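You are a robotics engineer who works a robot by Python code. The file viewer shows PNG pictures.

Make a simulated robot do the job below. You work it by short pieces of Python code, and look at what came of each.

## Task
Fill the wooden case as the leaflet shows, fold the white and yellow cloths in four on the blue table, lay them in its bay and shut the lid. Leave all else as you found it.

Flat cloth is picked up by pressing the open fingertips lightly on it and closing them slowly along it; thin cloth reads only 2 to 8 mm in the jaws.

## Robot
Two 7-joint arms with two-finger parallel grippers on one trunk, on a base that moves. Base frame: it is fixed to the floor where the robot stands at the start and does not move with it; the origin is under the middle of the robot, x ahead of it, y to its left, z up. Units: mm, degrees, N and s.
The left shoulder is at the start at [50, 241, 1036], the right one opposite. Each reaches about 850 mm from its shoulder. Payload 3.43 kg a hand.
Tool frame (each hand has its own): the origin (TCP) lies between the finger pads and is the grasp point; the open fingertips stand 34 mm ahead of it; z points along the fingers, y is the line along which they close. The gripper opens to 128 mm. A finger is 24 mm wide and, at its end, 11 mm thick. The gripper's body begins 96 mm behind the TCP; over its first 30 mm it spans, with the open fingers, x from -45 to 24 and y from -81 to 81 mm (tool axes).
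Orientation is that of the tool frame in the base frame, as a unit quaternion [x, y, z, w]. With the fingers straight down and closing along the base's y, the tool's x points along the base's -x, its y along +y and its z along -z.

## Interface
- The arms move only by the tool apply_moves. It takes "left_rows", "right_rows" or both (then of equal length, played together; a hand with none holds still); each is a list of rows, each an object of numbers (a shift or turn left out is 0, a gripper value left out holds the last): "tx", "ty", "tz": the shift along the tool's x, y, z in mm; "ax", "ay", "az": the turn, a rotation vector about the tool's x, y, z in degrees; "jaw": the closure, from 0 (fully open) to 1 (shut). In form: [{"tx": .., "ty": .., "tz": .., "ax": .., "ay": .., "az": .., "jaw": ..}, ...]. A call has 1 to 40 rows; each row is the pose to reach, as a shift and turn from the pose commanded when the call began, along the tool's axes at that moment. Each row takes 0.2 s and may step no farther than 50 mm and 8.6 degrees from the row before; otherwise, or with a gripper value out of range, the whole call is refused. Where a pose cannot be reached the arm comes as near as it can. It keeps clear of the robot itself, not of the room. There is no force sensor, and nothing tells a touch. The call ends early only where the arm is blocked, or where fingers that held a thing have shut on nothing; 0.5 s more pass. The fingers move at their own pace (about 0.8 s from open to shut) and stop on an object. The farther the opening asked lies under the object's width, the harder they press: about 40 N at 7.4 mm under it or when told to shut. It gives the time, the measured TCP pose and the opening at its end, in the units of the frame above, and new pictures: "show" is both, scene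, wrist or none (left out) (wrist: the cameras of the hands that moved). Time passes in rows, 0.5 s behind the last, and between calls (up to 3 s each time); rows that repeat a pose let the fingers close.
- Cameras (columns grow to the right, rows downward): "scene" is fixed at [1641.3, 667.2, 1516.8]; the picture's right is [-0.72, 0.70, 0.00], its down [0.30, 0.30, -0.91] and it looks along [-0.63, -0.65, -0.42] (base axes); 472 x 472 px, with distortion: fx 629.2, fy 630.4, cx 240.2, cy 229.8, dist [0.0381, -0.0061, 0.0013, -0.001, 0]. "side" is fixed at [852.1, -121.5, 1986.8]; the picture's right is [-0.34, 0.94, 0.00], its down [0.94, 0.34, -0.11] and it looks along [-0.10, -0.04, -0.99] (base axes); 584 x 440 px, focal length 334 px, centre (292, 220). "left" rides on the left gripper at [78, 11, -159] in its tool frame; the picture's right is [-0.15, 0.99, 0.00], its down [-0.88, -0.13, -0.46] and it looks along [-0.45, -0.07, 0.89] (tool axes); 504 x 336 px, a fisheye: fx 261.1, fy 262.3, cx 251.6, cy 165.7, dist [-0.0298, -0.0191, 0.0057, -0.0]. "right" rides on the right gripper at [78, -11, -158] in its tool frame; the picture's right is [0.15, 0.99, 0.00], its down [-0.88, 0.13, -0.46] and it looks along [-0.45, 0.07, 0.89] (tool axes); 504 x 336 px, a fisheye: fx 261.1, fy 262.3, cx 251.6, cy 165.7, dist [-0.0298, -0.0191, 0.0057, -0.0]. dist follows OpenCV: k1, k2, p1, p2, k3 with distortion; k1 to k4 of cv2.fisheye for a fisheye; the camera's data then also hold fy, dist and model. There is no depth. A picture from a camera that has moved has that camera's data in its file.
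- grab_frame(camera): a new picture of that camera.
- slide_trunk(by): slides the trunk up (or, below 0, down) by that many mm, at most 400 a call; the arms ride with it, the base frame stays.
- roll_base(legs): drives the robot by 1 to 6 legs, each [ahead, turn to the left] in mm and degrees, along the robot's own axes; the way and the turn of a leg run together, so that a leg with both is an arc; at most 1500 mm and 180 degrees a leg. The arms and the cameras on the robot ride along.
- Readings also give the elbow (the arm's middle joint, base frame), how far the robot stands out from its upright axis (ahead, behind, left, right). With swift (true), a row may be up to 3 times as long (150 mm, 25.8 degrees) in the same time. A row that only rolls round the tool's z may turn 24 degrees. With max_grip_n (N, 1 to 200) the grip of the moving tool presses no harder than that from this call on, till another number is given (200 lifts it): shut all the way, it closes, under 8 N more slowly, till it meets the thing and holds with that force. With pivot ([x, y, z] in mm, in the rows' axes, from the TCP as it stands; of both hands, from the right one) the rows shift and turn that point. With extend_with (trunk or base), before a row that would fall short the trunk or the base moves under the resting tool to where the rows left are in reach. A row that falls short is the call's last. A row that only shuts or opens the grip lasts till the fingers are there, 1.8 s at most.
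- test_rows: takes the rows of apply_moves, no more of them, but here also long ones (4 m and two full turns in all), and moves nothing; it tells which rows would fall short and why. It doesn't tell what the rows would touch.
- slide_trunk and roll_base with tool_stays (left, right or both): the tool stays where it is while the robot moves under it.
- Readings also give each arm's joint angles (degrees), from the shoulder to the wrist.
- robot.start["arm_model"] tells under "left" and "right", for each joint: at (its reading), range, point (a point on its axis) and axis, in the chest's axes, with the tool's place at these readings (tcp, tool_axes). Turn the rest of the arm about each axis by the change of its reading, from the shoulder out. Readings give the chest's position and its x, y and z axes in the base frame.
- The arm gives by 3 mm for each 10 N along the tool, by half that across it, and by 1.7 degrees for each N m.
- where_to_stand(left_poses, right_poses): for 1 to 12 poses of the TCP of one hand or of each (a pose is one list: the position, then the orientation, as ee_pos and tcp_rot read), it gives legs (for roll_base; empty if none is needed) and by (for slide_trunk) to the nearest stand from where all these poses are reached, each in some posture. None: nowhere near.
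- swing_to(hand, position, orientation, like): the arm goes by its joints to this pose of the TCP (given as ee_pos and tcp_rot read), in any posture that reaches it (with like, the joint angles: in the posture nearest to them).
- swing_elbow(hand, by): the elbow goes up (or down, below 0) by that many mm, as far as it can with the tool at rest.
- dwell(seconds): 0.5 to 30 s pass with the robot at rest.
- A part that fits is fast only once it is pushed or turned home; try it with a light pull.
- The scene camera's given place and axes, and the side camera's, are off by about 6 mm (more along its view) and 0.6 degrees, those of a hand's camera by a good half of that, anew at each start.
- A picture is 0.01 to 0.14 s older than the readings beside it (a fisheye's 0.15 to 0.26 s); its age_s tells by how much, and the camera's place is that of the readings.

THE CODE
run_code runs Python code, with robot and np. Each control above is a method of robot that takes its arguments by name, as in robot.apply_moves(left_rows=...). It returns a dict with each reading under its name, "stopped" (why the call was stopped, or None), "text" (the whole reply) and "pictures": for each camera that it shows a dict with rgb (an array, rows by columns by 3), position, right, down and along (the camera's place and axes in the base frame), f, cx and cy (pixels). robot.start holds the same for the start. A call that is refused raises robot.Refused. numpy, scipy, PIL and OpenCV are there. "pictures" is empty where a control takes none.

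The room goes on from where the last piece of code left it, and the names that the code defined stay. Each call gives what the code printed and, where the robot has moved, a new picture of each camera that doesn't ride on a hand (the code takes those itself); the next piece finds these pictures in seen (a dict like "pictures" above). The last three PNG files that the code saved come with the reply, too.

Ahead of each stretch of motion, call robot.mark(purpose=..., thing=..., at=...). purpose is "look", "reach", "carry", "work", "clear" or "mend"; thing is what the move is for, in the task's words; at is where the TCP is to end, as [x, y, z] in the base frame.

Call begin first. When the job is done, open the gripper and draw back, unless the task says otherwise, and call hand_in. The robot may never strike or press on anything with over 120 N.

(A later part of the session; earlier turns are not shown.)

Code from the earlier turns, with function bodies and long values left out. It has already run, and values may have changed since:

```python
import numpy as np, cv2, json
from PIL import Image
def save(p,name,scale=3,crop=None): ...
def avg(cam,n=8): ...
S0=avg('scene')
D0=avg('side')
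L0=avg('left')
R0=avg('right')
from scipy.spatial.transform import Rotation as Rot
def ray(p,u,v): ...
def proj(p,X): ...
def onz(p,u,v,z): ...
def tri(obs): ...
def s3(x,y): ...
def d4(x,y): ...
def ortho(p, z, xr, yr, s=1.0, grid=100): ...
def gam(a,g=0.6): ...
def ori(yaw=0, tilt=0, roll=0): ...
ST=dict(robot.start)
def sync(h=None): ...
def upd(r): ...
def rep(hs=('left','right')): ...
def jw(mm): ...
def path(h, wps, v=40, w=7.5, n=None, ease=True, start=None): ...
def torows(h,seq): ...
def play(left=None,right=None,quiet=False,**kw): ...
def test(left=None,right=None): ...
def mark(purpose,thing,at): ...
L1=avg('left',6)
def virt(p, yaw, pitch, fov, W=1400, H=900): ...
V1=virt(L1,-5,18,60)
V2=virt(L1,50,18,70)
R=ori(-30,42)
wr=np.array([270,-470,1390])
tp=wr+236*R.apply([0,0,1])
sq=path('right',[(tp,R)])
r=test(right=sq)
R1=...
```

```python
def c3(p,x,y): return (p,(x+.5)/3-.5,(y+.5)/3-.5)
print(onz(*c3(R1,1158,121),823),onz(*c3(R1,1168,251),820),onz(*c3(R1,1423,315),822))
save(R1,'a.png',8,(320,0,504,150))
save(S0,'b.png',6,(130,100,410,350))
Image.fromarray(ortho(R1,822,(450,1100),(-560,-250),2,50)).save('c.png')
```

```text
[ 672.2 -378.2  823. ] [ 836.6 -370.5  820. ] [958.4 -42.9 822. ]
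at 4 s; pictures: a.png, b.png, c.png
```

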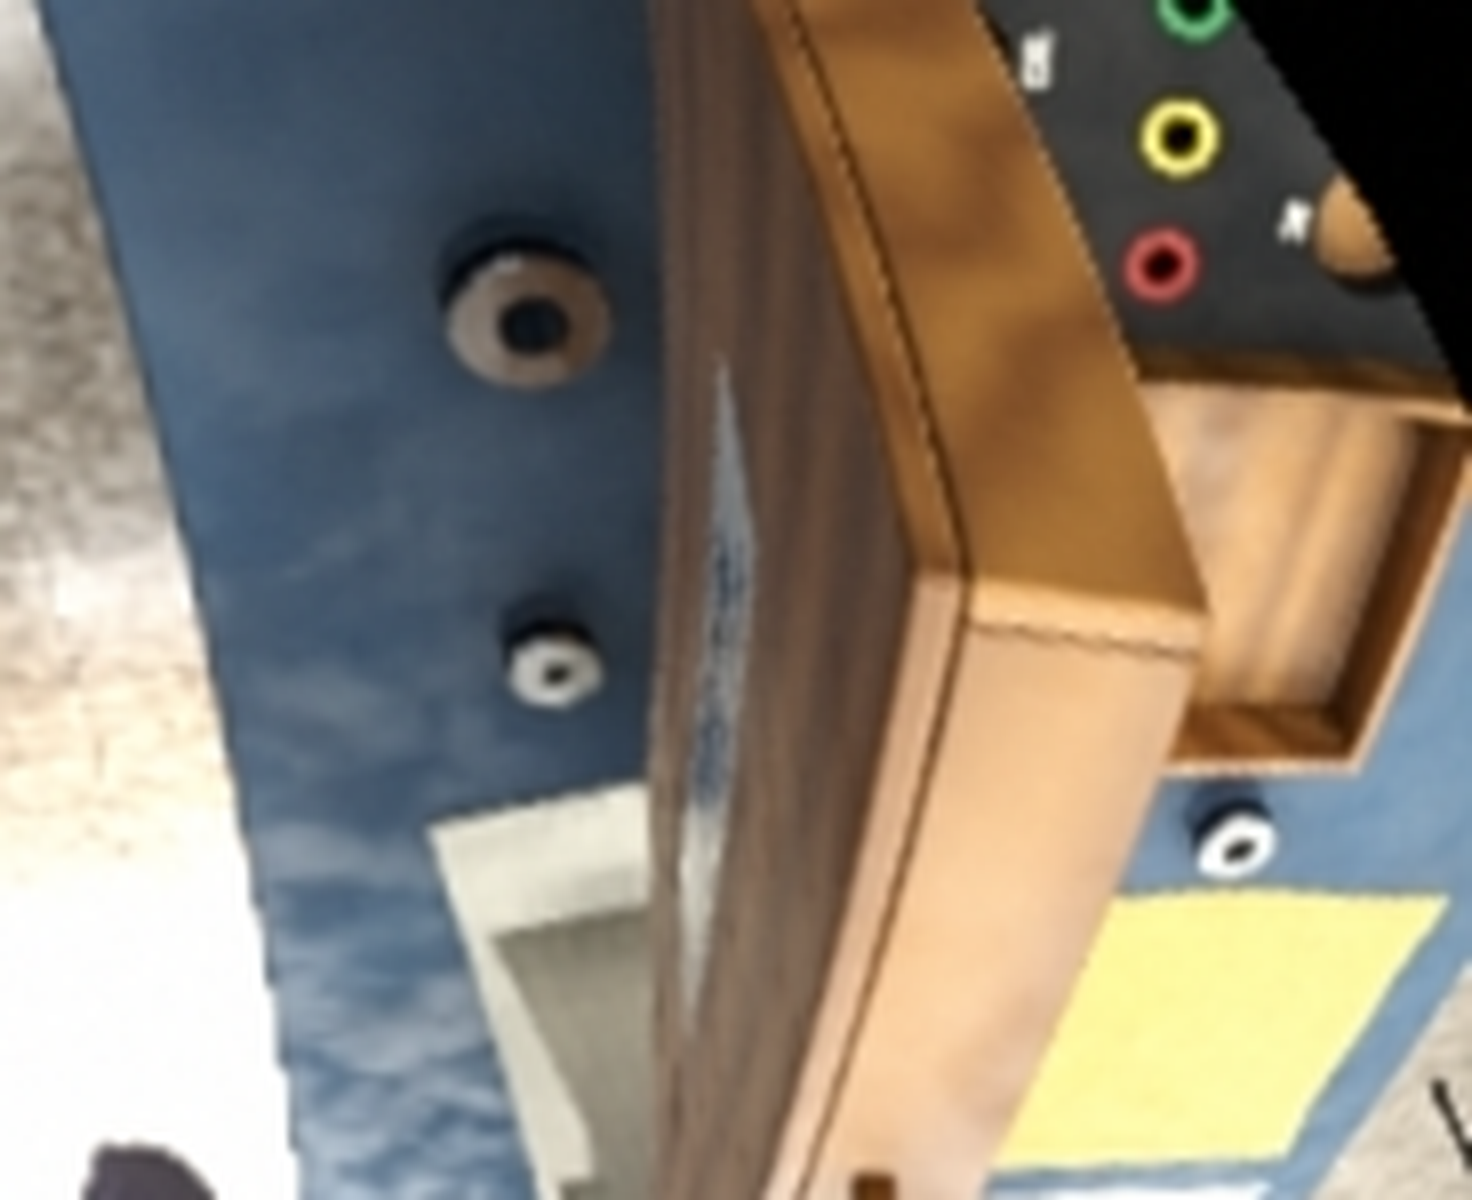

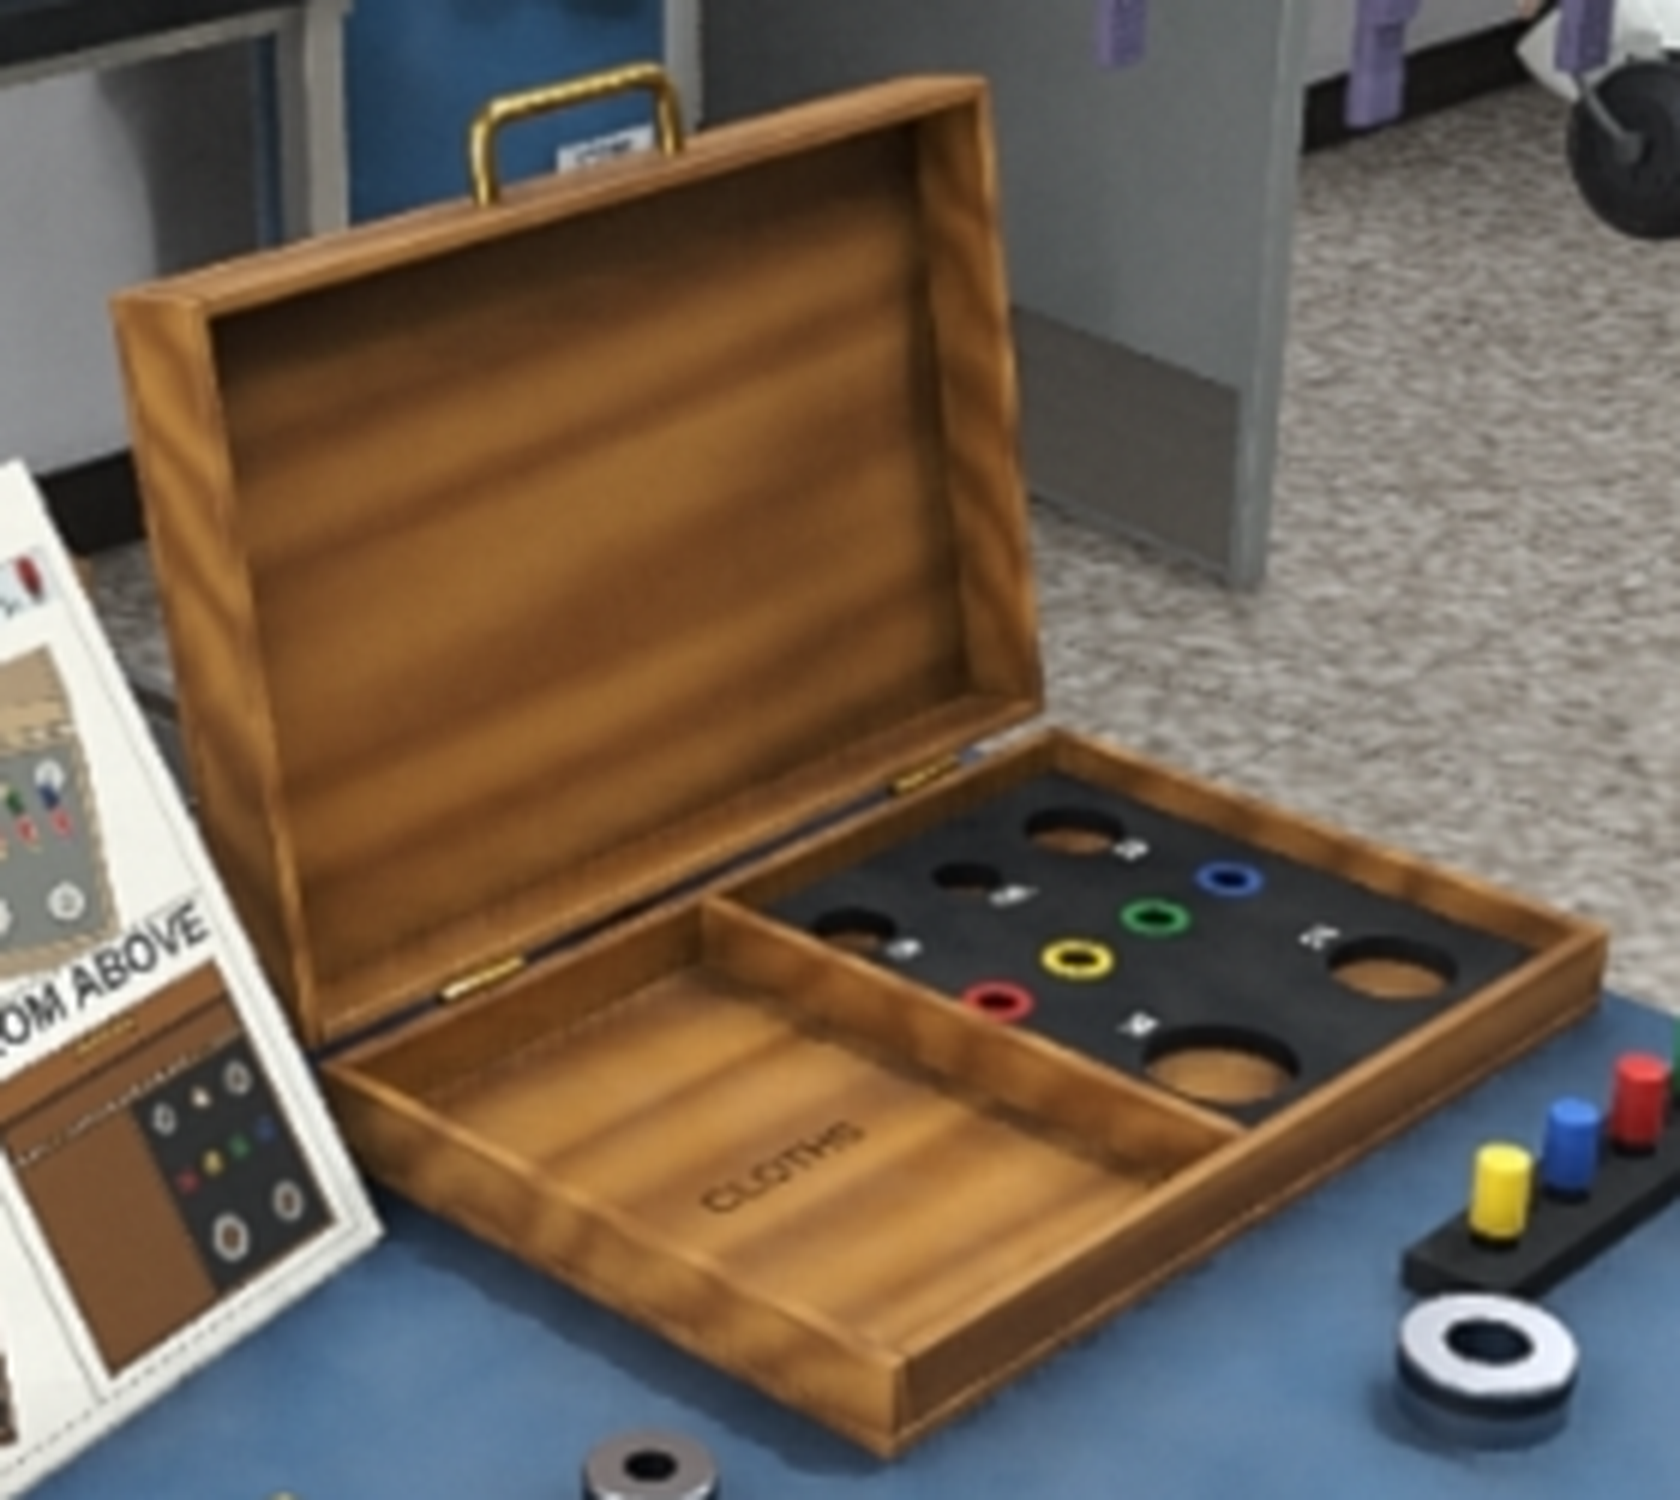

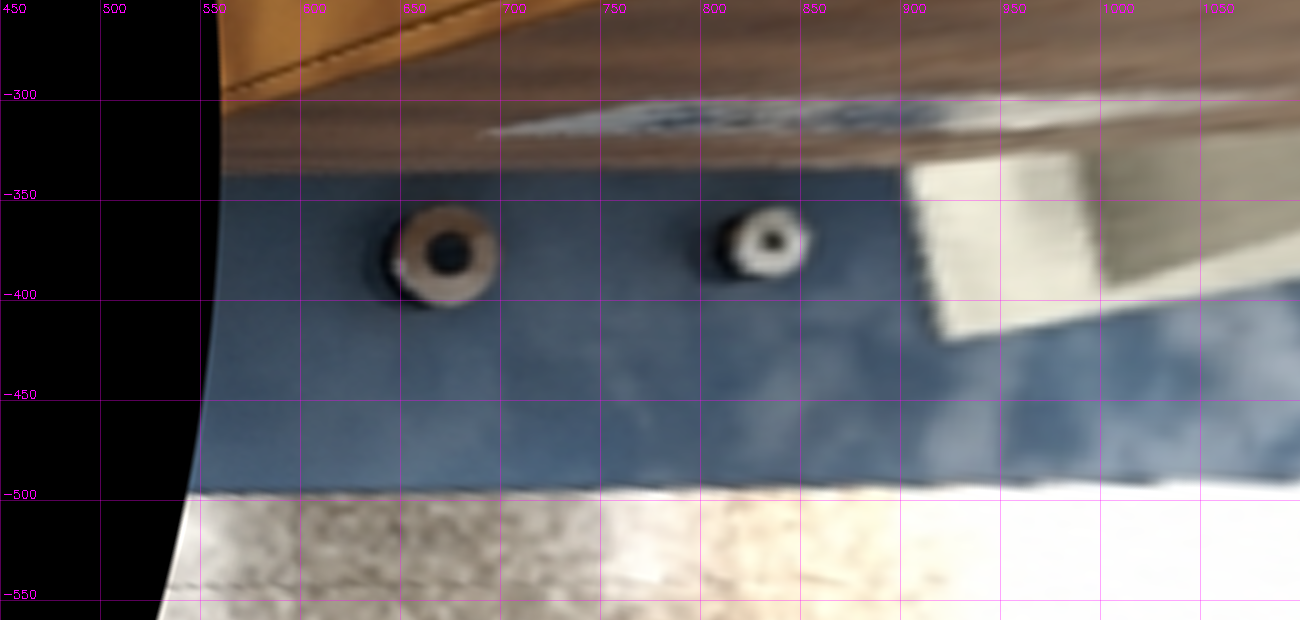

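```python
D1=avg('side',6); S1=avg('scene',6)
save(D1,'a.png',7,(300,0,480,170))
save(S1,'b.png',4,(360,60,472,440))
for z in (0,):
    pass
im=ortho(D1,800,(-200,500),(-400,400),1.2,50); Image.fromarray(im).save('c.png')
```

```text
at 4 s; pictures: a.png, b.png, c.png
```

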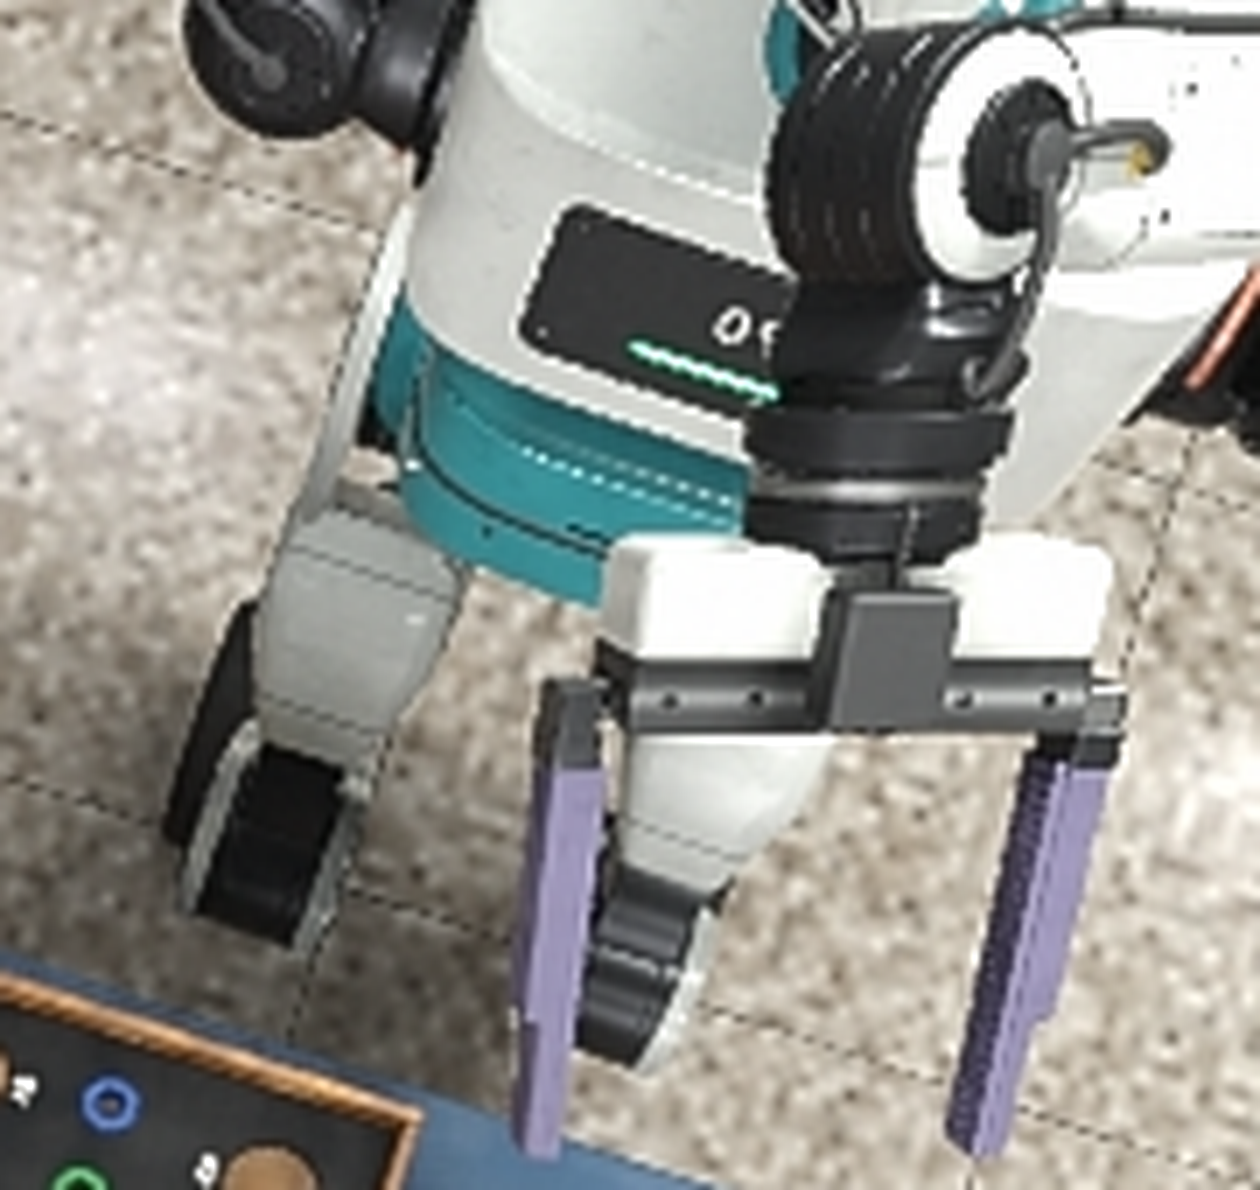

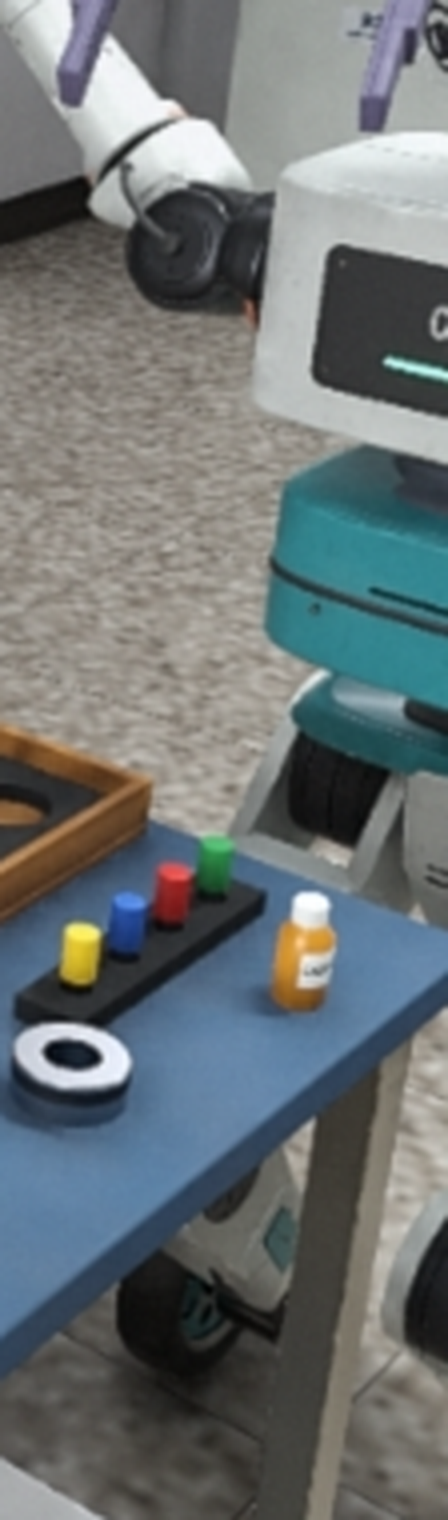

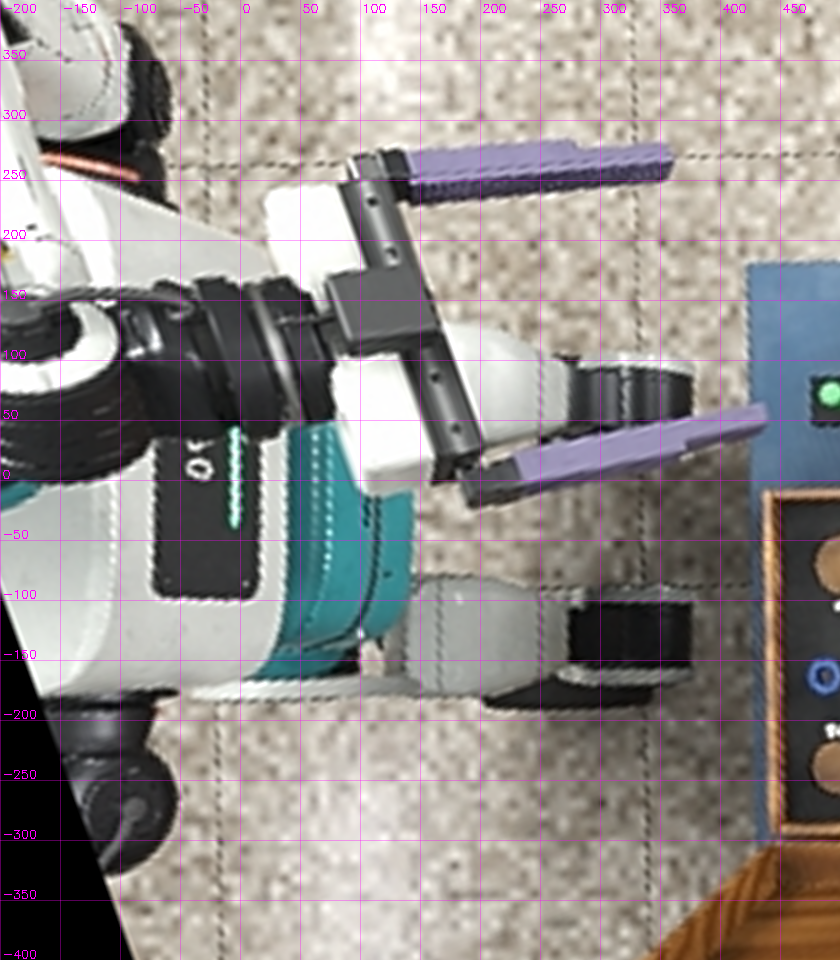

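```python
def cc(p,x,y,s,ox=0,oy=0): return (p,ox+(x+.5)/s-.5,oy+(y+.5)/s-.5)
print('display',tri([cc(D1,543,332,7,300,0),cc(S1,326,378,4,360,60)]))
print('teal',tri([cc(D1,488,531,7,300,0),cc(S1,315,609,4,360,60)]))
print('knee R',tri([cc(D1,247,925,7,300,0),c3(R0,945,130),c3(L0,660,68)]))
print('leg feet',onz(*c3(L0,860,198),0),onz(*c3(R0,1000,295),0),onz(*c3(L0,537,260),0),onz(*c3(R0,660,243),0))
print('shelf',tri([c3(L0,880,222),c3(R0,1055,342)]),tri([c3(L0,490,295),c3(R0,648,283)]))
print('table corner',tri([c3(L0,1060,277),c3(R0,1302,510),(D0,410.3,171.8)]))
# colour blob centroids
def blob(p,u,v,kind,r=9):
    im=p['rgb'].astype(float); u0,v0=int(round(u)),int(round(v))
    sub=im[max(0,v0-r):v0+r+1,max(0,u0-r):u0+r+1]; Rr,G,B=sub[...,0],sub[...,1],sub[...,2]
    w={'red':Rr-np.maximum(G,B),'green':G-np.maximum(Rr,B),'blue':B-np.maximum(Rr,G),'yellow':np.minimum(Rr,G)-B}[kind]
    w=np.clip(w-0.25*w.max(),0,None); yy,xx=np.mgrid[max(0,v0-r):max(0,v0-r)+sub.shape[0],max(0,u0-r):max(0,u0-r)+sub.shape[1]]
    return (w*xx).sum()/w.sum(),(w*yy).sum()/w.sum()
H0={'blue':(496.5,-165.7,821),'green':(546.5,-164.6,821),'yellow':(596.5,-163.5,821),'red':(646.6,-162.5,822)}
for k,X in H0.items():
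    obs=[]
    for nm,p in (('S',S0),('D',D0),('L0',L0),('R0',R0),('R1',R1)):
        if k=='red' and nm in('S','R0'): continue
        if k in('blue','green') and nm=='R1': continue
        u,v=proj(p,X); u2,v2=blob(p,u,v,k,10 if nm!='D' else 6); u2,v2=blob(p,u2,v2,k,9 if nm!='D' else 6)
        obs.append((p,u2,v2)); print(k,nm,np.array([u2-u,v2-v]),onz(p,u2,v2,821))
    print('  ->',tri(obs))
```

```text
display (array([150.3, -96.2, 997.3]), [6.1, 6.1])
teal (array([147.5, -82.9, 835. ]), [5.1, 5.1])
knee R (array([ 196.3, -125.5,  379.4]), [6.7, 10.7, 4.1])
leg feet [437.6 131.5   0. ] [430.8 122.9   0. ] [ 454.8 -439.6    0. ] [ 437.5 -458.7    0. ]
shelf (array([440.1, 123.5, 272.5]), [4.5, 4.5]) (array([ 456.2, -444.3,  251.8]), [4.1, 4.1])
table corner (array([419.2, 181.6, 792.9]), [3.4, 2.8, 1.0])
blue S [-1.7 -0.1] [ 499.2 -168.9  821. ]
blue D [ 1.2 -0.5] [ 493.3 -162.4  821. ]
blue L0 [ 2.  -1.7] [ 493.2 -160.3  821. ]
blue R0 [ 2.7 -2.6] [ 489.4 -161.6  821. ]
  -> (array([ 494. , -163.5,  819.2]), [7.6, 1.5, 2.6, 4.2])
green S [-1.7 -0.4] [ 548.1 -168.6  821. ]
green D [ 1.3 -0.5] [ 543.5 -161.   821. ]
green L0 [ 2.2 -1.6] [ 543.1 -158.7  821. ]
green R0 [ 2.5 -2.5] [ 539.  -160.8  821. ]
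  -> (array([ 544.1, -162.2,  819.3]), [7.8, 1.5, 3.0, 4.1])
yellow S [-1.7 -0.1] [ 599.1 -166.5  821. ]
yellow D [ 1.2 -0.5] [ 593.3 -160.2  821. ]
yellow L0 [ 1.6 -1.8] [ 592.1 -158.6  821. ]
yellow R0 [ 2.1 -2.5] [ 588.4 -160.4  821. ]
yellow R1 [0.1 1.2] [ 600.2 -162.7  821. ]
  -> (array([ 595.2, -161.7,  819.6]), [6.2, 2.6, 3.3, 5.3, 5.1])
red D [ 1.2 -0.6] [ 643.1 -159.2  821. ]
red L0 [ 2.  -2.1] [ 641.9 -156.5  821. ]
red R1 [-2.5  2.3] [ 655.4 -168.4  821. ]
  -> (array([ 647.7, -161.8,  819.1]), [5.6, 5.7, 10.3])
at 4 s; pictures: none, as the robot has not moved
```

```python
def totool(p,pos,q):
    R=Rot.from_quat(q); o=dict(p)
    o['position']=R.inv().apply(p['position']-np.array(pos))
    for k in('right','down','along'): o[k]=R.inv().apply(p[k])
    return o
TL=totool(L0,robot.start['left_ee_pos'],robot.start['left_tcp_rot']); TR=totool(R0,robot.start['right_ee_pos'],robot.start['right_tcp_rot'])
np.set_printoptions(precision=4,suppress=True)
for T in(TL,TR): print([T[k] for k in('position','right','down','along')])
np.set_printoptions(precision=1,suppress=True)
def padview(T,y,s=8):
    xs=np.arange(-30,30,1/s); zs=np.arange(50,-60,-1/s); X,Z=np.meshgrid(xs,zs)
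    uv=proj(T,np.stack([X.ravel(),np.full(X.size,y),Z.ravel()],1)).astype(np.float32)
    im=cv2.remap(gam(T['rgb'],0.8),uv[:,0].reshape(X.shape),uv[:,1].reshape(X.shape),cv2.INTER_CUBIC)
    for x in(-12,0,12): cv2.line(im,(int((x+30)*s),0),(int((x+30)*s),im.shape[0]),(255,0,0),1)
    for z in(34,20,0,-20): cv2.line(im,(0,int((50-z)*s)),(im.shape[1],int((50-z)*s)),(255,0,0),1)
    return im
Image.fromarray(np.hstack([padview(TL,-64),padview(TL,64),padview(TR,-64),padview(TR,64)])).save('a.png')
save(np.hstack([L0['rgb'][100:200,140:220],L0['rgb'][100:200,310:390]]),'b.png',10)
save(np.hstack([R0['rgb'][100:200,120:200],R0['rgb'][100:200,310:390]]),'c.png',10)
```

```text
[array([  77.9827,   11.6173, -158.7334]), array([-0.145 ,  0.9894,  0.0005]), array([-0.8805, -0.1288, -0.4561]), array([-0.4512, -0.0666,  0.8899])]
[array([  78.0605,  -10.8565, -159.0565]), array([0.1472, 0.9891, 0.0002]), array([-0.8804,  0.1311, -0.456 ]), array([-0.4511,  0.0669,  0.89  ])]
at 4 s; pictures: a.png, b.png, c.png
```

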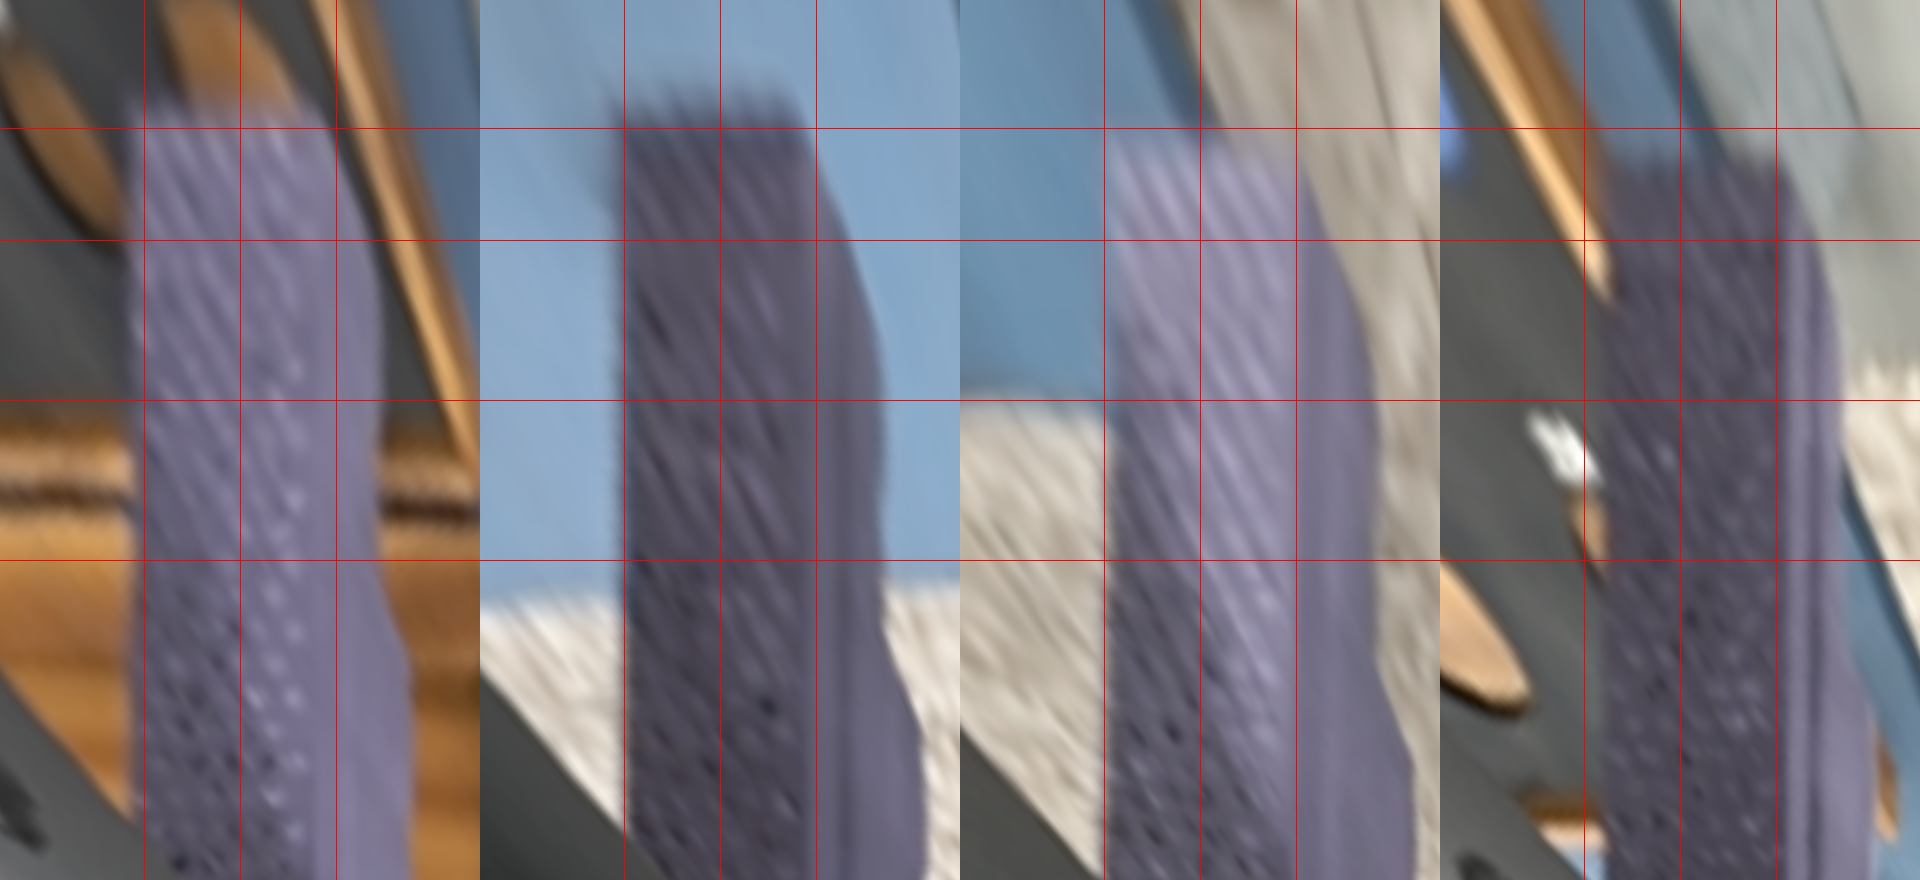

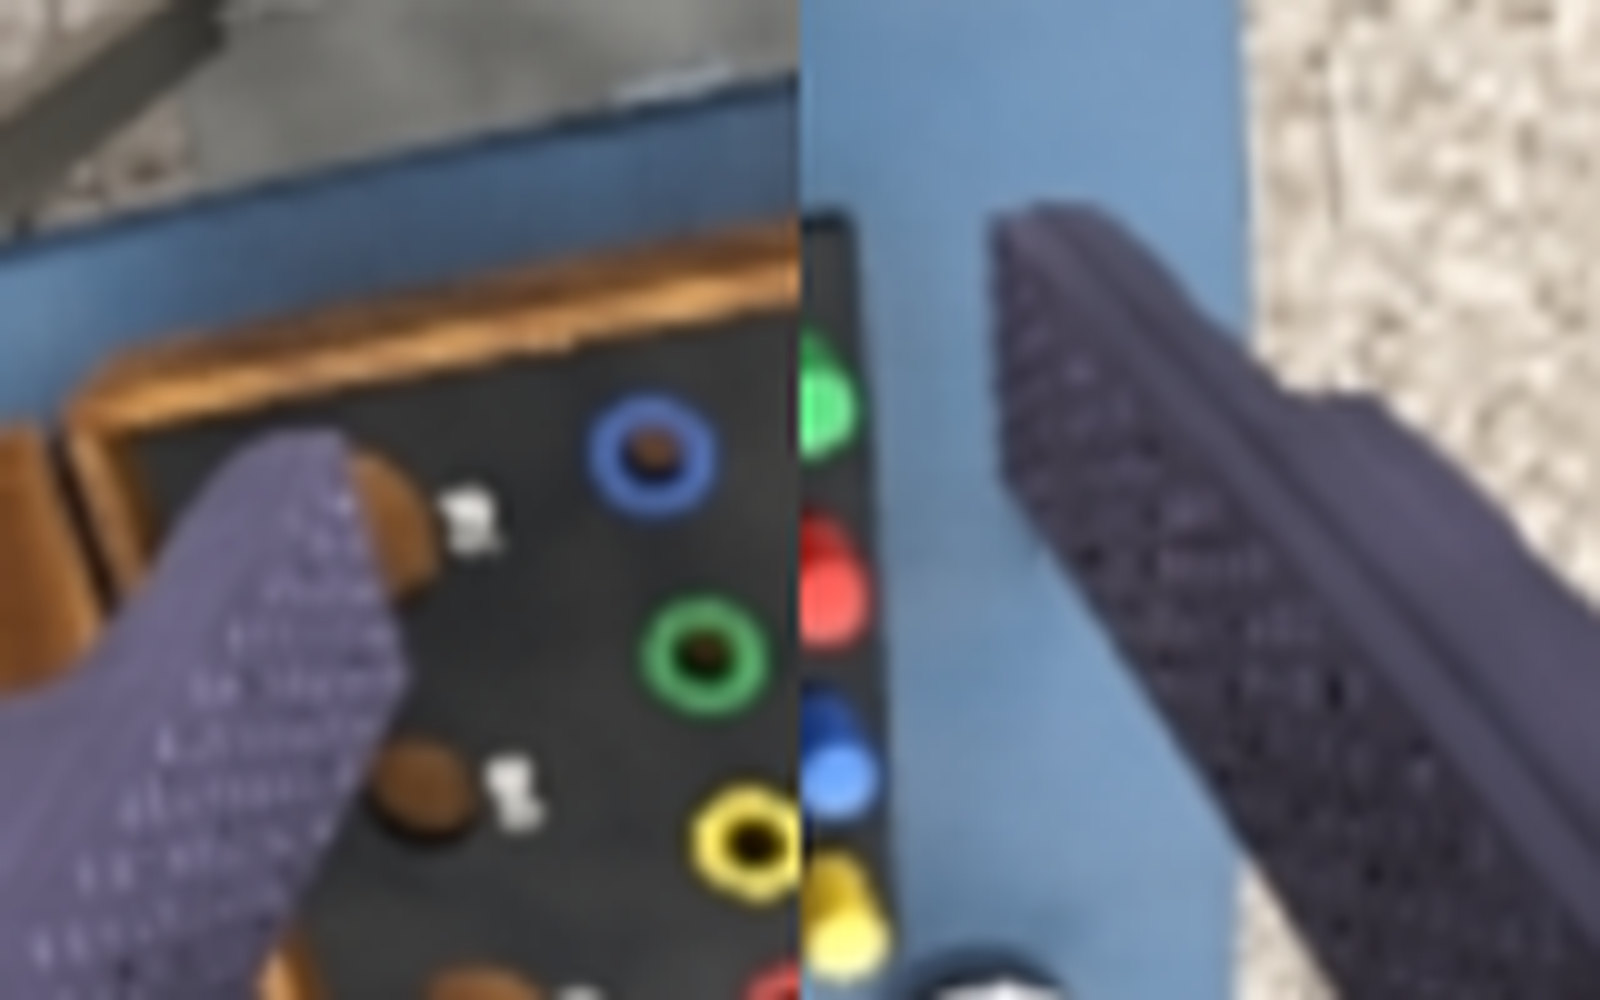

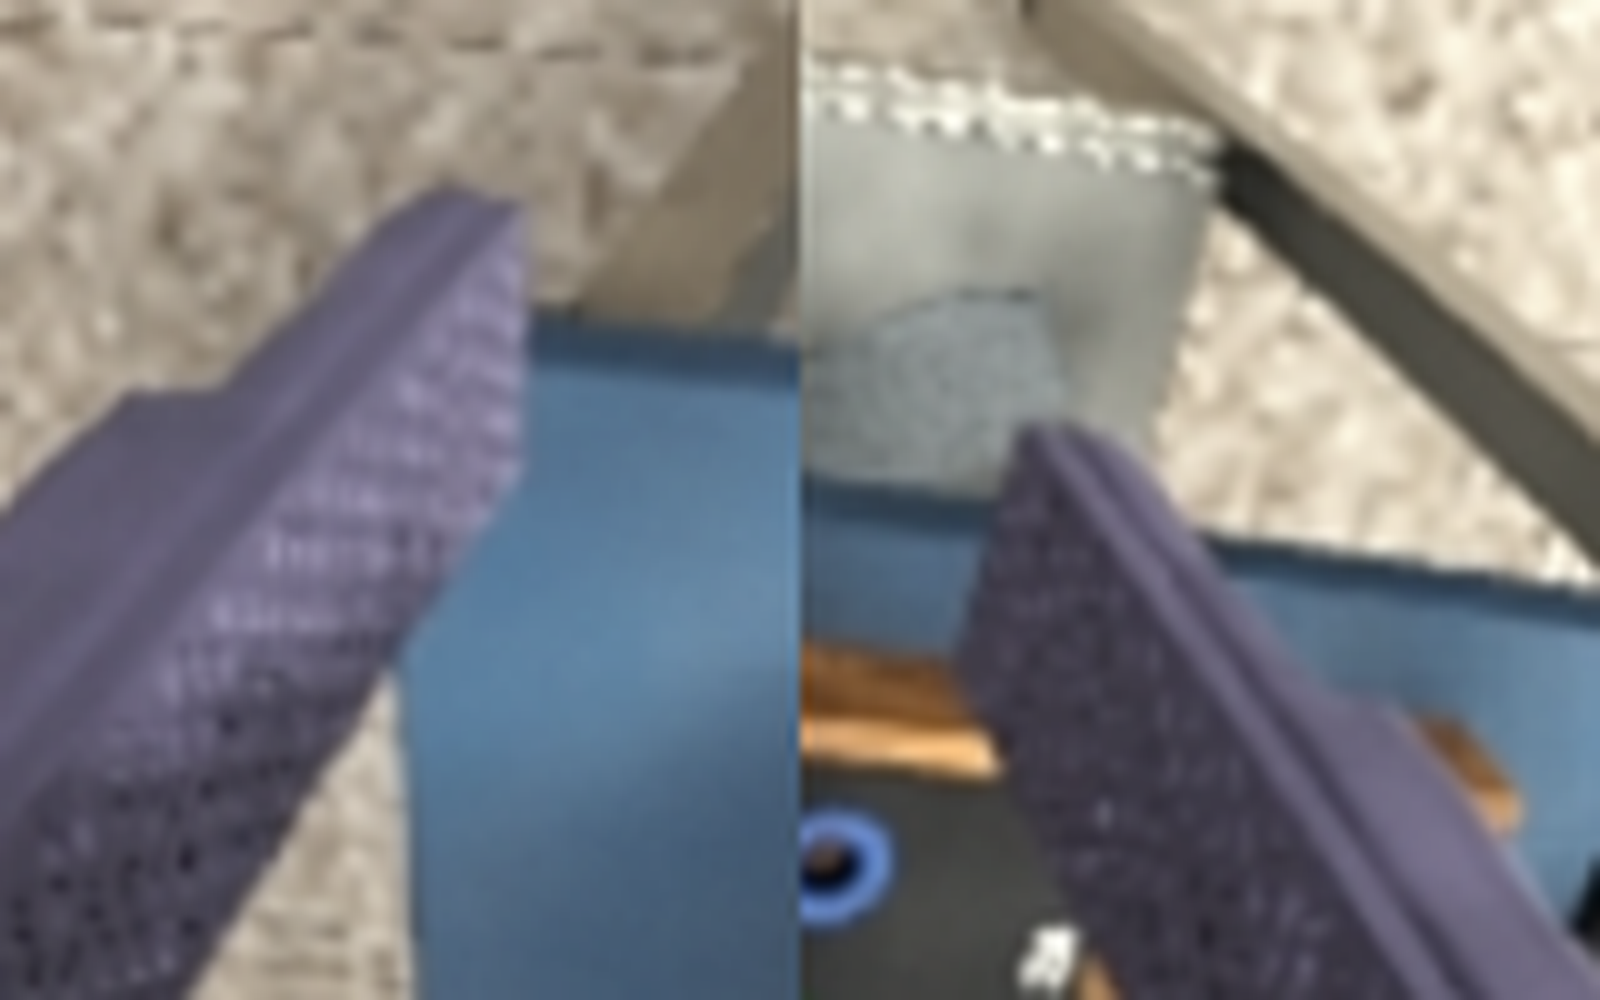

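```python
AM=robot.start['arm_model']
def rod(a,t):
    K=np.array([[0,-a[2],a[1]],[a[2],0,-a[0]],[-a[1],a[0],0]]); return np.eye(3)+np.sin(t)*K+(1-np.cos(t))*K@K
AX={h:np.array(AM[h]['axis'])/np.linalg.norm(AM[h]['axis'],axis=1)[:,None] for h in AM}; PT={h:np.array(AM[h]['point']) for h in AM}
TA={h:Rot.from_matrix(np.array(AM[h]['tool_axes']).T).as_matrix() for h in AM}
def fk(h,q,ch):
    # ch=(x,y,z,heading)
    R=rod(np.array([0,0,1.]),np.radians(ch[3])); t=np.array(ch[:3],float); pts=[];axs=[]
    for i in range(7):
        p=R@PT[h][i]+t; a=R@AX[h][i]; pts.append(p);axs.append(a)
        Ri=rod(a,np.radians(q[i]-AM[h]['at'][i])); R=Ri@R; t=Ri@(t-p)+p
    return R@np.array(AM[h]['tcp'])+t, R@TA[h], np.array(pts), np.array(axs)
def chest():
    c=ST['chest position']; a=ST['chest axes'][0]; return (c[0],c[1],c[2],np.degrees(np.arctan2(a[1],a[0])))
RNG=np.array(AM['left']['range'])
def ik(h,p,R,q0,ch,it=60,null=0.0):
    q=np.array(q0,float); Rm=R.as_matrix()
    for k in range(it):
        tp,tR,pts,axs=fk(h,q,ch)
        e=np.concatenate([(p-tp)/300,Rot.from_matrix(Rm@tR.T).as_rotvec()])
        if np.linalg.norm(e)<3e-4 and (k>0): break
        J=np.vstack([np.cross(axs,tp-pts).T/300,axs.T]); act=np.ones(7)
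        for _ in range(3):
            Ja=J*act; dq=Ja.T@np.linalg.solve(Ja@Ja.T+1e-3*np.eye(6),e)
            dq=np.degrees(dq); dq*=min(1,15/max(1e-9,np.abs(dq).max()))
            bad=((q+dq<RNG[:,0]+1)&(dq<0))|((q+dq>RNG[:,1]-1)&(dq>0))
            if not bad.any(): break
            act[bad]=0
        q=np.clip(q+dq,RNG[:,0]+1,RNG[:,1]-1)
    tp,tR,pts,axs=fk(h,q,ch)
    return q,np.linalg.norm(p-tp),np.degrees(Rot.from_matrix(Rm@tR.T).magnitude()),pts
for h in('left','right'):
    o=fk(h,ST[h+'_joint angles'],chest()); print(o[0],ST[h+'_ee_pos'],o[2][3],ST[h+'_elbow'])
# obstacles: oriented boxes (centre, R, half)
def Rz(a): return rod(np.array([0,0,1.]),np.radians(a))
CY=1.35
lidR=Rz(CY)@rod(np.array([1.,0,0]),np.radians(10))
OB={'lid':(np.array([668,-337.,974]),lidR,np.array([214,20,142.])),
    'handle':(np.array([668,-366.,1130]),lidR,np.array([52,6,20.])),
    'case':(np.array([664,-150.,818]),Rz(CY),np.array([213,141,19.])),
    'table':(np.array([1040,-147.,780]),Rz(1),np.array([620,338,19.])),
    'leaf':(np.array([1125,-330.,930]),Rz(10.5),np.array([208,55,132.]))}
def bdist(b,P):
    c,R,hf=b; q=np.abs((P-c)@R)-hf
    return np.linalg.norm(np.maximum(q,0),axis=1)+np.minimum(q.max(1),0)
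def armclear(h,q,ch,obs=('lid','handle','leaf','table')):
    tp,tR,pts,_=fk(h,q,ch); s=np.linspace(0,1,7)[:,None]
    segs=[('up',pts[1]+s*(pts[3]-pts[1]),58),('fore',pts[3]+s*(pts[5]-pts[3]),52),('wr',pts[5]+s*(tp-150*tR[:,2]-pts[5]),45)]
    G=np.array([[x,y,z] for x in(-45,24) for y in(-81,0,81) for z in(-96,-126,-145)]+[[x,y,z] for x in(70,100) for y in(-35,35) for z in(-150,-180)])
    segs.append(('body',tp+G@tR.T,0))
    best=(1e9,)
    for n,Pn,r in segs:
        for o in obs:
            d=bdist(OB[o],Pn).min()-r
            if d<best[0]: best=(round(float(d)),n,o)
    return best
def sols(h,p,R,ch,n=14,seed=0):
    rg=np.random.default_rng(seed); out=[]
    for i in range(n):
        q0=RNG[:,0]+(RNG[:,1]-RNG[:,0])*rg.uniform(.1,.9,7)
        q,e,a,pts=ik(h,np.array(p,float),R,q0,ch,80)
        if e<1 and a<.5: out.append((q,pts[3],armclear(h,q,ch),np.minimum(q-RNG[:,0],RNG[:,1]-q).min()))
    return out
def tcp_from_tip(tip,R): return np.array(tip,float)-34*R.apply([0,0,1])
ch=(205,-130,1100,0)
for nm,h,tip,R in [('r25','right',(673,-376,815),ori(80,24)),('r12','right',(835,-369,815),ori(75,27)),('h25','right',(510,-68,830),ori(80,24)),('h12','right',(638,-236,830),ori(0,27)),
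   ('r30','left',(710,105,813),ori(0,0)),('r18','left',(956,-37,815),ori(-10,33)),('h18','left',(505,-236,830),ori(-60,33))]:
    print(nm)
    for s in sols(h,tcp_from_tip(tip,R),R,ch): print('   ',s[0],s[1],s[2],round(s[3]))
```

```text
[ 545.    41.8 1284. ] [544.9, 41.9, 1284.1] [ 193.7  195.9 1308.1] [194.0, 196.0, 1308.0]
[ 407.2 -549.3 1215. ] [407.1, -549.2, 1215.1] [  16.6 -481.2 1230.6] [16.0, -481.0, 1230.0]
r25
    [ 121.7   56.9 -139.7  101.7  -54.7   50.4  122.5] [ 416.2 -623.8 1181.7] (18, 'body', 'lid') 7
    [ 123.8  -15.4  143.   101.7 -106.   -66.9 -146.7] [ 514.9 -300.4 1254.8] (-15, 'fore', 'handle') 4
    [ 121.9  -17.7  139.9  101.7 -103.3  -69.8 -147.5] [ 517.2 -289.1 1245.1] (-19, 'fore', 'handle') 5
    [-49.  132.2  23.9 101.7 -38.8  42.3 112.1] [ 428.5 -595.6 1226.6] (18, 'body', 'lid') 15
    [-63.1 120.5  47.5 101.7 -59.3  53.6 125.2] [ 412.6 -630.9 1164.7] (18, 'body', 'lid') 3
    [-51.1 129.4  28.  101.7 136.2 -44.4 -64.4] [ 424.8 -604.8 1214.4] (18, 'body', 'lid') 15
    [ 43.7  54.3 -34.5 101.7  85.2 -92.1 -45.7] [ 398.4 -616.1  973.7] (18, 'body', 'lid') 23
    [ 51.3  59.2 -46.4 101.7  90.4 -85.5 -45.5] [ 397.4 -629.9 1003.7] (18, 'body', 'lid') 30
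    [ 41.8  52.5 -31.3 101.7 -96.5  94.2 134. ] [ 399.  -610.8  964.7] (18, 'body', 'lid') 21
r12
    [ 104.9   31.3 -137.3   53.8  -25.7   59.5  102.2] [ 521.7 -520.5 1155.6] (15, 'body', 'lid') 10
    [ 107.    -3.3  144.3   53.8 -112.8  -72.7 -114.5] [ 556.3 -364.7 1175.4] (-30, 'fore', 'handle') 3
    [  78.   -13.5   73.7   53.8  -47.2 -103.6 -109.2] [ 555.5 -317.6 1042.1] (-67, 'fore', 'lid') 10
    [ 66.6  32.  -45.1  53.8  78.9 -89.6 -62.4] [ 508.9 -523.3 1005.6] (15, 'body', 'lid') 25
h25
    [ 105.3   19.3 -108.3  127.3   81.   -49.7   31.5] [ 544.9 -455.8 1173. ] (-26, 'fore', 'lid') 17
    [  48.1   12.5  -58.8  127.3 -122.7  103.6 -168.6] [ 489.8 -421.6  902.9] (-71, 'fore', 'lid') 3
    [  58.6   17.7  -67.7  127.3 -116.4   93.4 -162.7] [ 516.  -447.6  949.7] (-59, 'fore', 'lid') 9
    [ 59.7  18.1 -68.6 127.3  64.2 -92.4  17.7] [ 518.1 -449.5  954.6] (-58, 'fore', 'lid') 17
h12
    [  53.1   28.7  -59.7  129.9 -139.5  112.9 -105.1] [ 485.1 -505.   939.9] (-48, 'fore', 'lid') 2
    [  70.8   34.7  -77.3  129.9 -128.8  100.9  -93. ] [ 507.6 -531.7 1016.7] (-52, 'fore', 'lid') 14
    [ 77.3  35.6 -83.7 129.9  54.1 -96.5  90.3] [ 512.6 -535.5 1044. ] (-52, 'fore', 'lid') 14
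r30
    [ 120.6   31.5 -140.1   91.2  119.2  -60.    40.1] [ 496.3  262.1 1224.6] (144, 'body', 'table') 7
    [  62.    37.   -51.7   91.3 -113.   109.5 -137.3] [487.8 285.2 990.2] (144, 'body', 'table') 5
    [  69.4   40.7  -63.3   91.3 -105.6  102.8 -134.8] [ 489.2  299.7 1021.6] (144, 'body', 'table') 12
    [ 118.    33.8 -135.5   91.2  115.3  -62.9   41.8] [ 496.   272.2 1212. ] (144, 'body', 'table') 11
    [-63.9 144.6  47.8  91.2 112.7 -65.   42.9] [ 495.7  278.6 1202.7] (144, 'body', 'table') 2
    [-62.2 145.9  44.9  91.2 114.9 -63.2  42. ] [ 495.9  273.1 1210.7] (144, 'body', 'table') 1
    [  67.6   39.9  -60.5   91.2   72.8 -104.4   44.7] [ 488.9  296.8 1014.1] (144, 'body', 'table') 11
r18
    [ 103.7    1.3 -144.5   48.6  123.5  -33.8   29.7] [ 560.2  106.5 1157.7] (112, 'body', 'table') 2
    [  65.3    2.7  -39.5   48.6 -152.1   72.4 -162.3] [543.4 113.1 984.5] (112, 'body', 'table') 10
    [  76.3   10.3  -71.3   48.6 -126.    63.4 -151.1] [ 556.2  147.9 1033.4] (112, 'body', 'table') 21
    [  96.5    8.  -121.4   48.6   96.7  -43.4   35.3] [ 563.6  137.6 1124.5] (112, 'body', 'table') 26
    [ 103.1    2.1 -142.4   48.6  120.6  -34.6   30.6] [ 560.8  110.1 1155.1] (112, 'body', 'table') 5
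    [ 74.2   9.5 -65.8  48.6  49.6 -65.2  27.2] [ 554.4  144.1 1023.9] (112, 'body', 'table') 32
h18
    [  21.3   -5.3  -54.6  131.9   16.9 -113.6    9.5] [377.4  66.4 818. ] (-15, 'up', 'table') 1
    [  35.7    3.6  -62.7  131.9 -150.   106.7 -153.6] [443.7 112.7 853.2] (-4, 'up', 'table') 8
    [  64.3   12.9  -81.7  131.9 -134.1   87.5 -129.3] [532.6 160.9 969.6] (79, 'body', 'lid') 12
    [ 146.1  -17.2 -131.7  131.9 -161.5   20.4  -34.6] [ 428.7    5.1 1334.8] (79, 'body', 'lid') 2
    [ 63.9  12.8 -81.4 131.9  45.8 -87.8  50.4] [531.9 160.6 967.9] (79, 'body', 'lid') 12
at 4 s; pictures: none, as the robot has not moved
```

```python
def sim(h,seq,q0,ch,verbose=False):
    q=np.array(q0,float); out=[]
    for p,R,j in seq:
        q,e,a,pts=ik(h,np.array(p),R,q,ch,25); out.append((q,e,a,pts[3],armclear(h,q,ch)))
        if verbose: print(np.array(p),q,round(e,1),round(a,1),pts[3],out[-1][4])
    return out
s0=robot.start; ch0=(0,0,1035.6,0)
for h,tgt in(('left',((545,42,1284),ori(20,55))),('right',((406.8,-549,1214.6),ori(-30,42)))):
    sq=path(h,[tgt],start=(np.array(s0[h+'_ee_pos']),Rot.from_quat(s0[h+'_tcp_rot']),0))
    print(sim(h,sq,s0[h+'_joint angles'],ch0)[-1],ST[h+'_joint angles'],ST[h+'_elbow'])
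def sweep(h,p,R,q,ch,step=6):
    res=[]
    for sg in(1,-1):
        qq=q.copy(); prev=None; part=[]
        for k in range(70):
            tp,tR,pts,axs=fk(h,qq,ch); J=np.vstack([np.cross(axs,tp-pts).T/300,axs.T]); n=np.linalg.svd(J)[2][-1]
            if prev is None: n=n*np.sign(n[np.argmax(np.abs(n))])*sg
            elif n@prev<0: n=-n
            prev=n; q2=qq+n*step/np.abs(n).max()
            if np.any(q2<RNG[:,0]+3) or np.any(q2>RNG[:,1]-3): break
            qq,e,a,pts=ik(h,p,R,q2,ch,10)
            if e>1: break
            part.append((qq,pts[3],armclear(h,qq,ch),np.minimum(qq-RNG[:,0],RNG[:,1]-qq).min()))
        res=part[::-1] if sg==1 else res+part
    return res
def best(h,tip,R,ch,show=3):
    p=tcp_from_tip(tip,R); al=[]
    seenb=set()
    for s in sols(h,p,R,ch,24):
        key=(s[0][1]>90,s[0][5]>0,s[0][2]>0)
        if key in seenb: continue
        seenb.add(key); sw=sweep(h,p,R,s[0],ch)+[s]
        b=max(sw,key=lambda t:min(t[2][0],40)+min(t[3],25)); al.append(b)
    for b in sorted(al,key=lambda t:-(min(t[2][0],40)+min(t[3],25)))[:show]: print('    ',b[0],b[1],b[2],round(b[3]))
for ch in[(210,-110,1200,0)]:
  for nm,h,tip,R in [('r25','right',(673,-376,815),ori(80,26)),('r12','right',(835,-369,815),ori(75,28)),('h25','right',(510,-68,830),ori(80,26)),('h12','right',(638,-236,830),ori(0,28)),
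   ('r30','left',(710,105,813),ori(0,0)),('r18','left',(956,-37,815),ori(-10,36)),('h18','left',(505,-236,830),ori(-60,36))]:
    print(nm); best(h,tip,R,ch)
```

```text
(array([ 160.6,   -9.3, -132. ,   53.9,  122.1,  -80.5,   62.6]), np.float64(0.00044442179983114404), np.float64(0.0001185362298331968), array([ 163.7,  176.1, 1317.3]), (346, 'body', 'lid')) [153.8, -5.1, -116.8, 53.5, 105.9, -88.3, 65.8] [194.0, 196.0, 1308.0]
(array([  15.5,  128.2,   14.7,   85.3,  -73.4,   84.4, -149.1]), np.float64(0.0007329361990586703), np.float64(8.5286165547416e-05), array([  16.2, -481.7, 1229.2]), (185, 'body', 'lid')) [15.4, 128.3, 14.6, 85.2, -73.3, 84.3, -149.0] [16.0, -481.0, 1230.0]
r25
     [  93.1   62.6 -120.7   95.3  -64.9   46.9  117. ] [ 418.4 -618.4 1198.4] (23, 'body', 'lid') 26
     [ 23.8  45.8 -19.7  95.3  73.3 -89.6 -59.7] [ 366.3 -568.7 1005.4] (23, 'body', 'lid') 25
     [-60.8 142.   10.2  95.3  -4.2  28.8  76.2] [ 484.9 -539.2 1302.9] (23, 'body', 'lid') 5
r12
     [  85.5   33.9 -118.5   45.   -39.    58.3   98. ] [ 525.5 -509.6 1169.7] (17, 'body', 'lid') 28
     [  84.7   34.3 -116.    45.   138.6  -58.8  -81.3] [ 524.3 -511.  1166.5] (17, 'body', 'lid') 25
     [ 61.6  32.6 -53.7  45.   86.3 -77.3 -73.1] [ 503.1 -504.3 1081.9] (17, 'up', 'lid') 38
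h25
     [ 112.     5.6 -138.3  126.4   42.8  -23.7   68.3] [ 552.9 -368.3 1302. ] (46, 'fore', 'lid') 9
     [   5.5    0.2  -37.7  126.4 -158.2  109.1  149.3] [ 305.4 -340.1  892.8] (30, 'fore', 'lid') 6
h12
     [  -0.2   -6.8  -21.4  127.4  -16.  -102.3   12.8] [ 277.7 -307.   893. ] (-5, 'body', 'lid') 13
     [ 110.9   17.8 -141.9  127.4 -134.9   55.5  -52.4] [ 544.9 -434.  1292.1] (-5, 'body', 'lid') 5
r30
     [ 65.8  39.2 -75.9  88.3  71.5 -87.8  47.2] [ 492.6  311.9 1101. ] (144, 'body', 'table') 27
     [  66.9   39.4  -77.5   88.3 -107.6   86.9 -132.5] [ 493.6  312.7 1105. ] (144, 'body', 'table') 28
r18
     [  82.5    4.9 -116.8   43.1   78.9  -36.    44.2] [ 566.6  140.  1150.7] (106, 'body', 'table') 28
     [  68.3    6.8  -77.8   43.2 -131.4   49.2 -145.3] [ 549.8  148.3 1089.4] (106, 'body', 'table') 27
     [ 59.    2.2 -50.   43.1  28.1 -55.9  24. ] [ 532.6  127.6 1051. ] (106, 'body', 'table') 25
h18
     [  94.1   -1.  -125.7  124.1   28.3  -53.    94.3] [ 569.8  109.6 1210.6] (86, 'body', 'lid') 20
     [  83.5    5.7 -118.2  124.1 -150.5   59.2  -99.3] [ 567.2  144.2 1155.5] (86, 'body', 'lid') 13
at 4 s; pictures: none, as the robot has not moved
```

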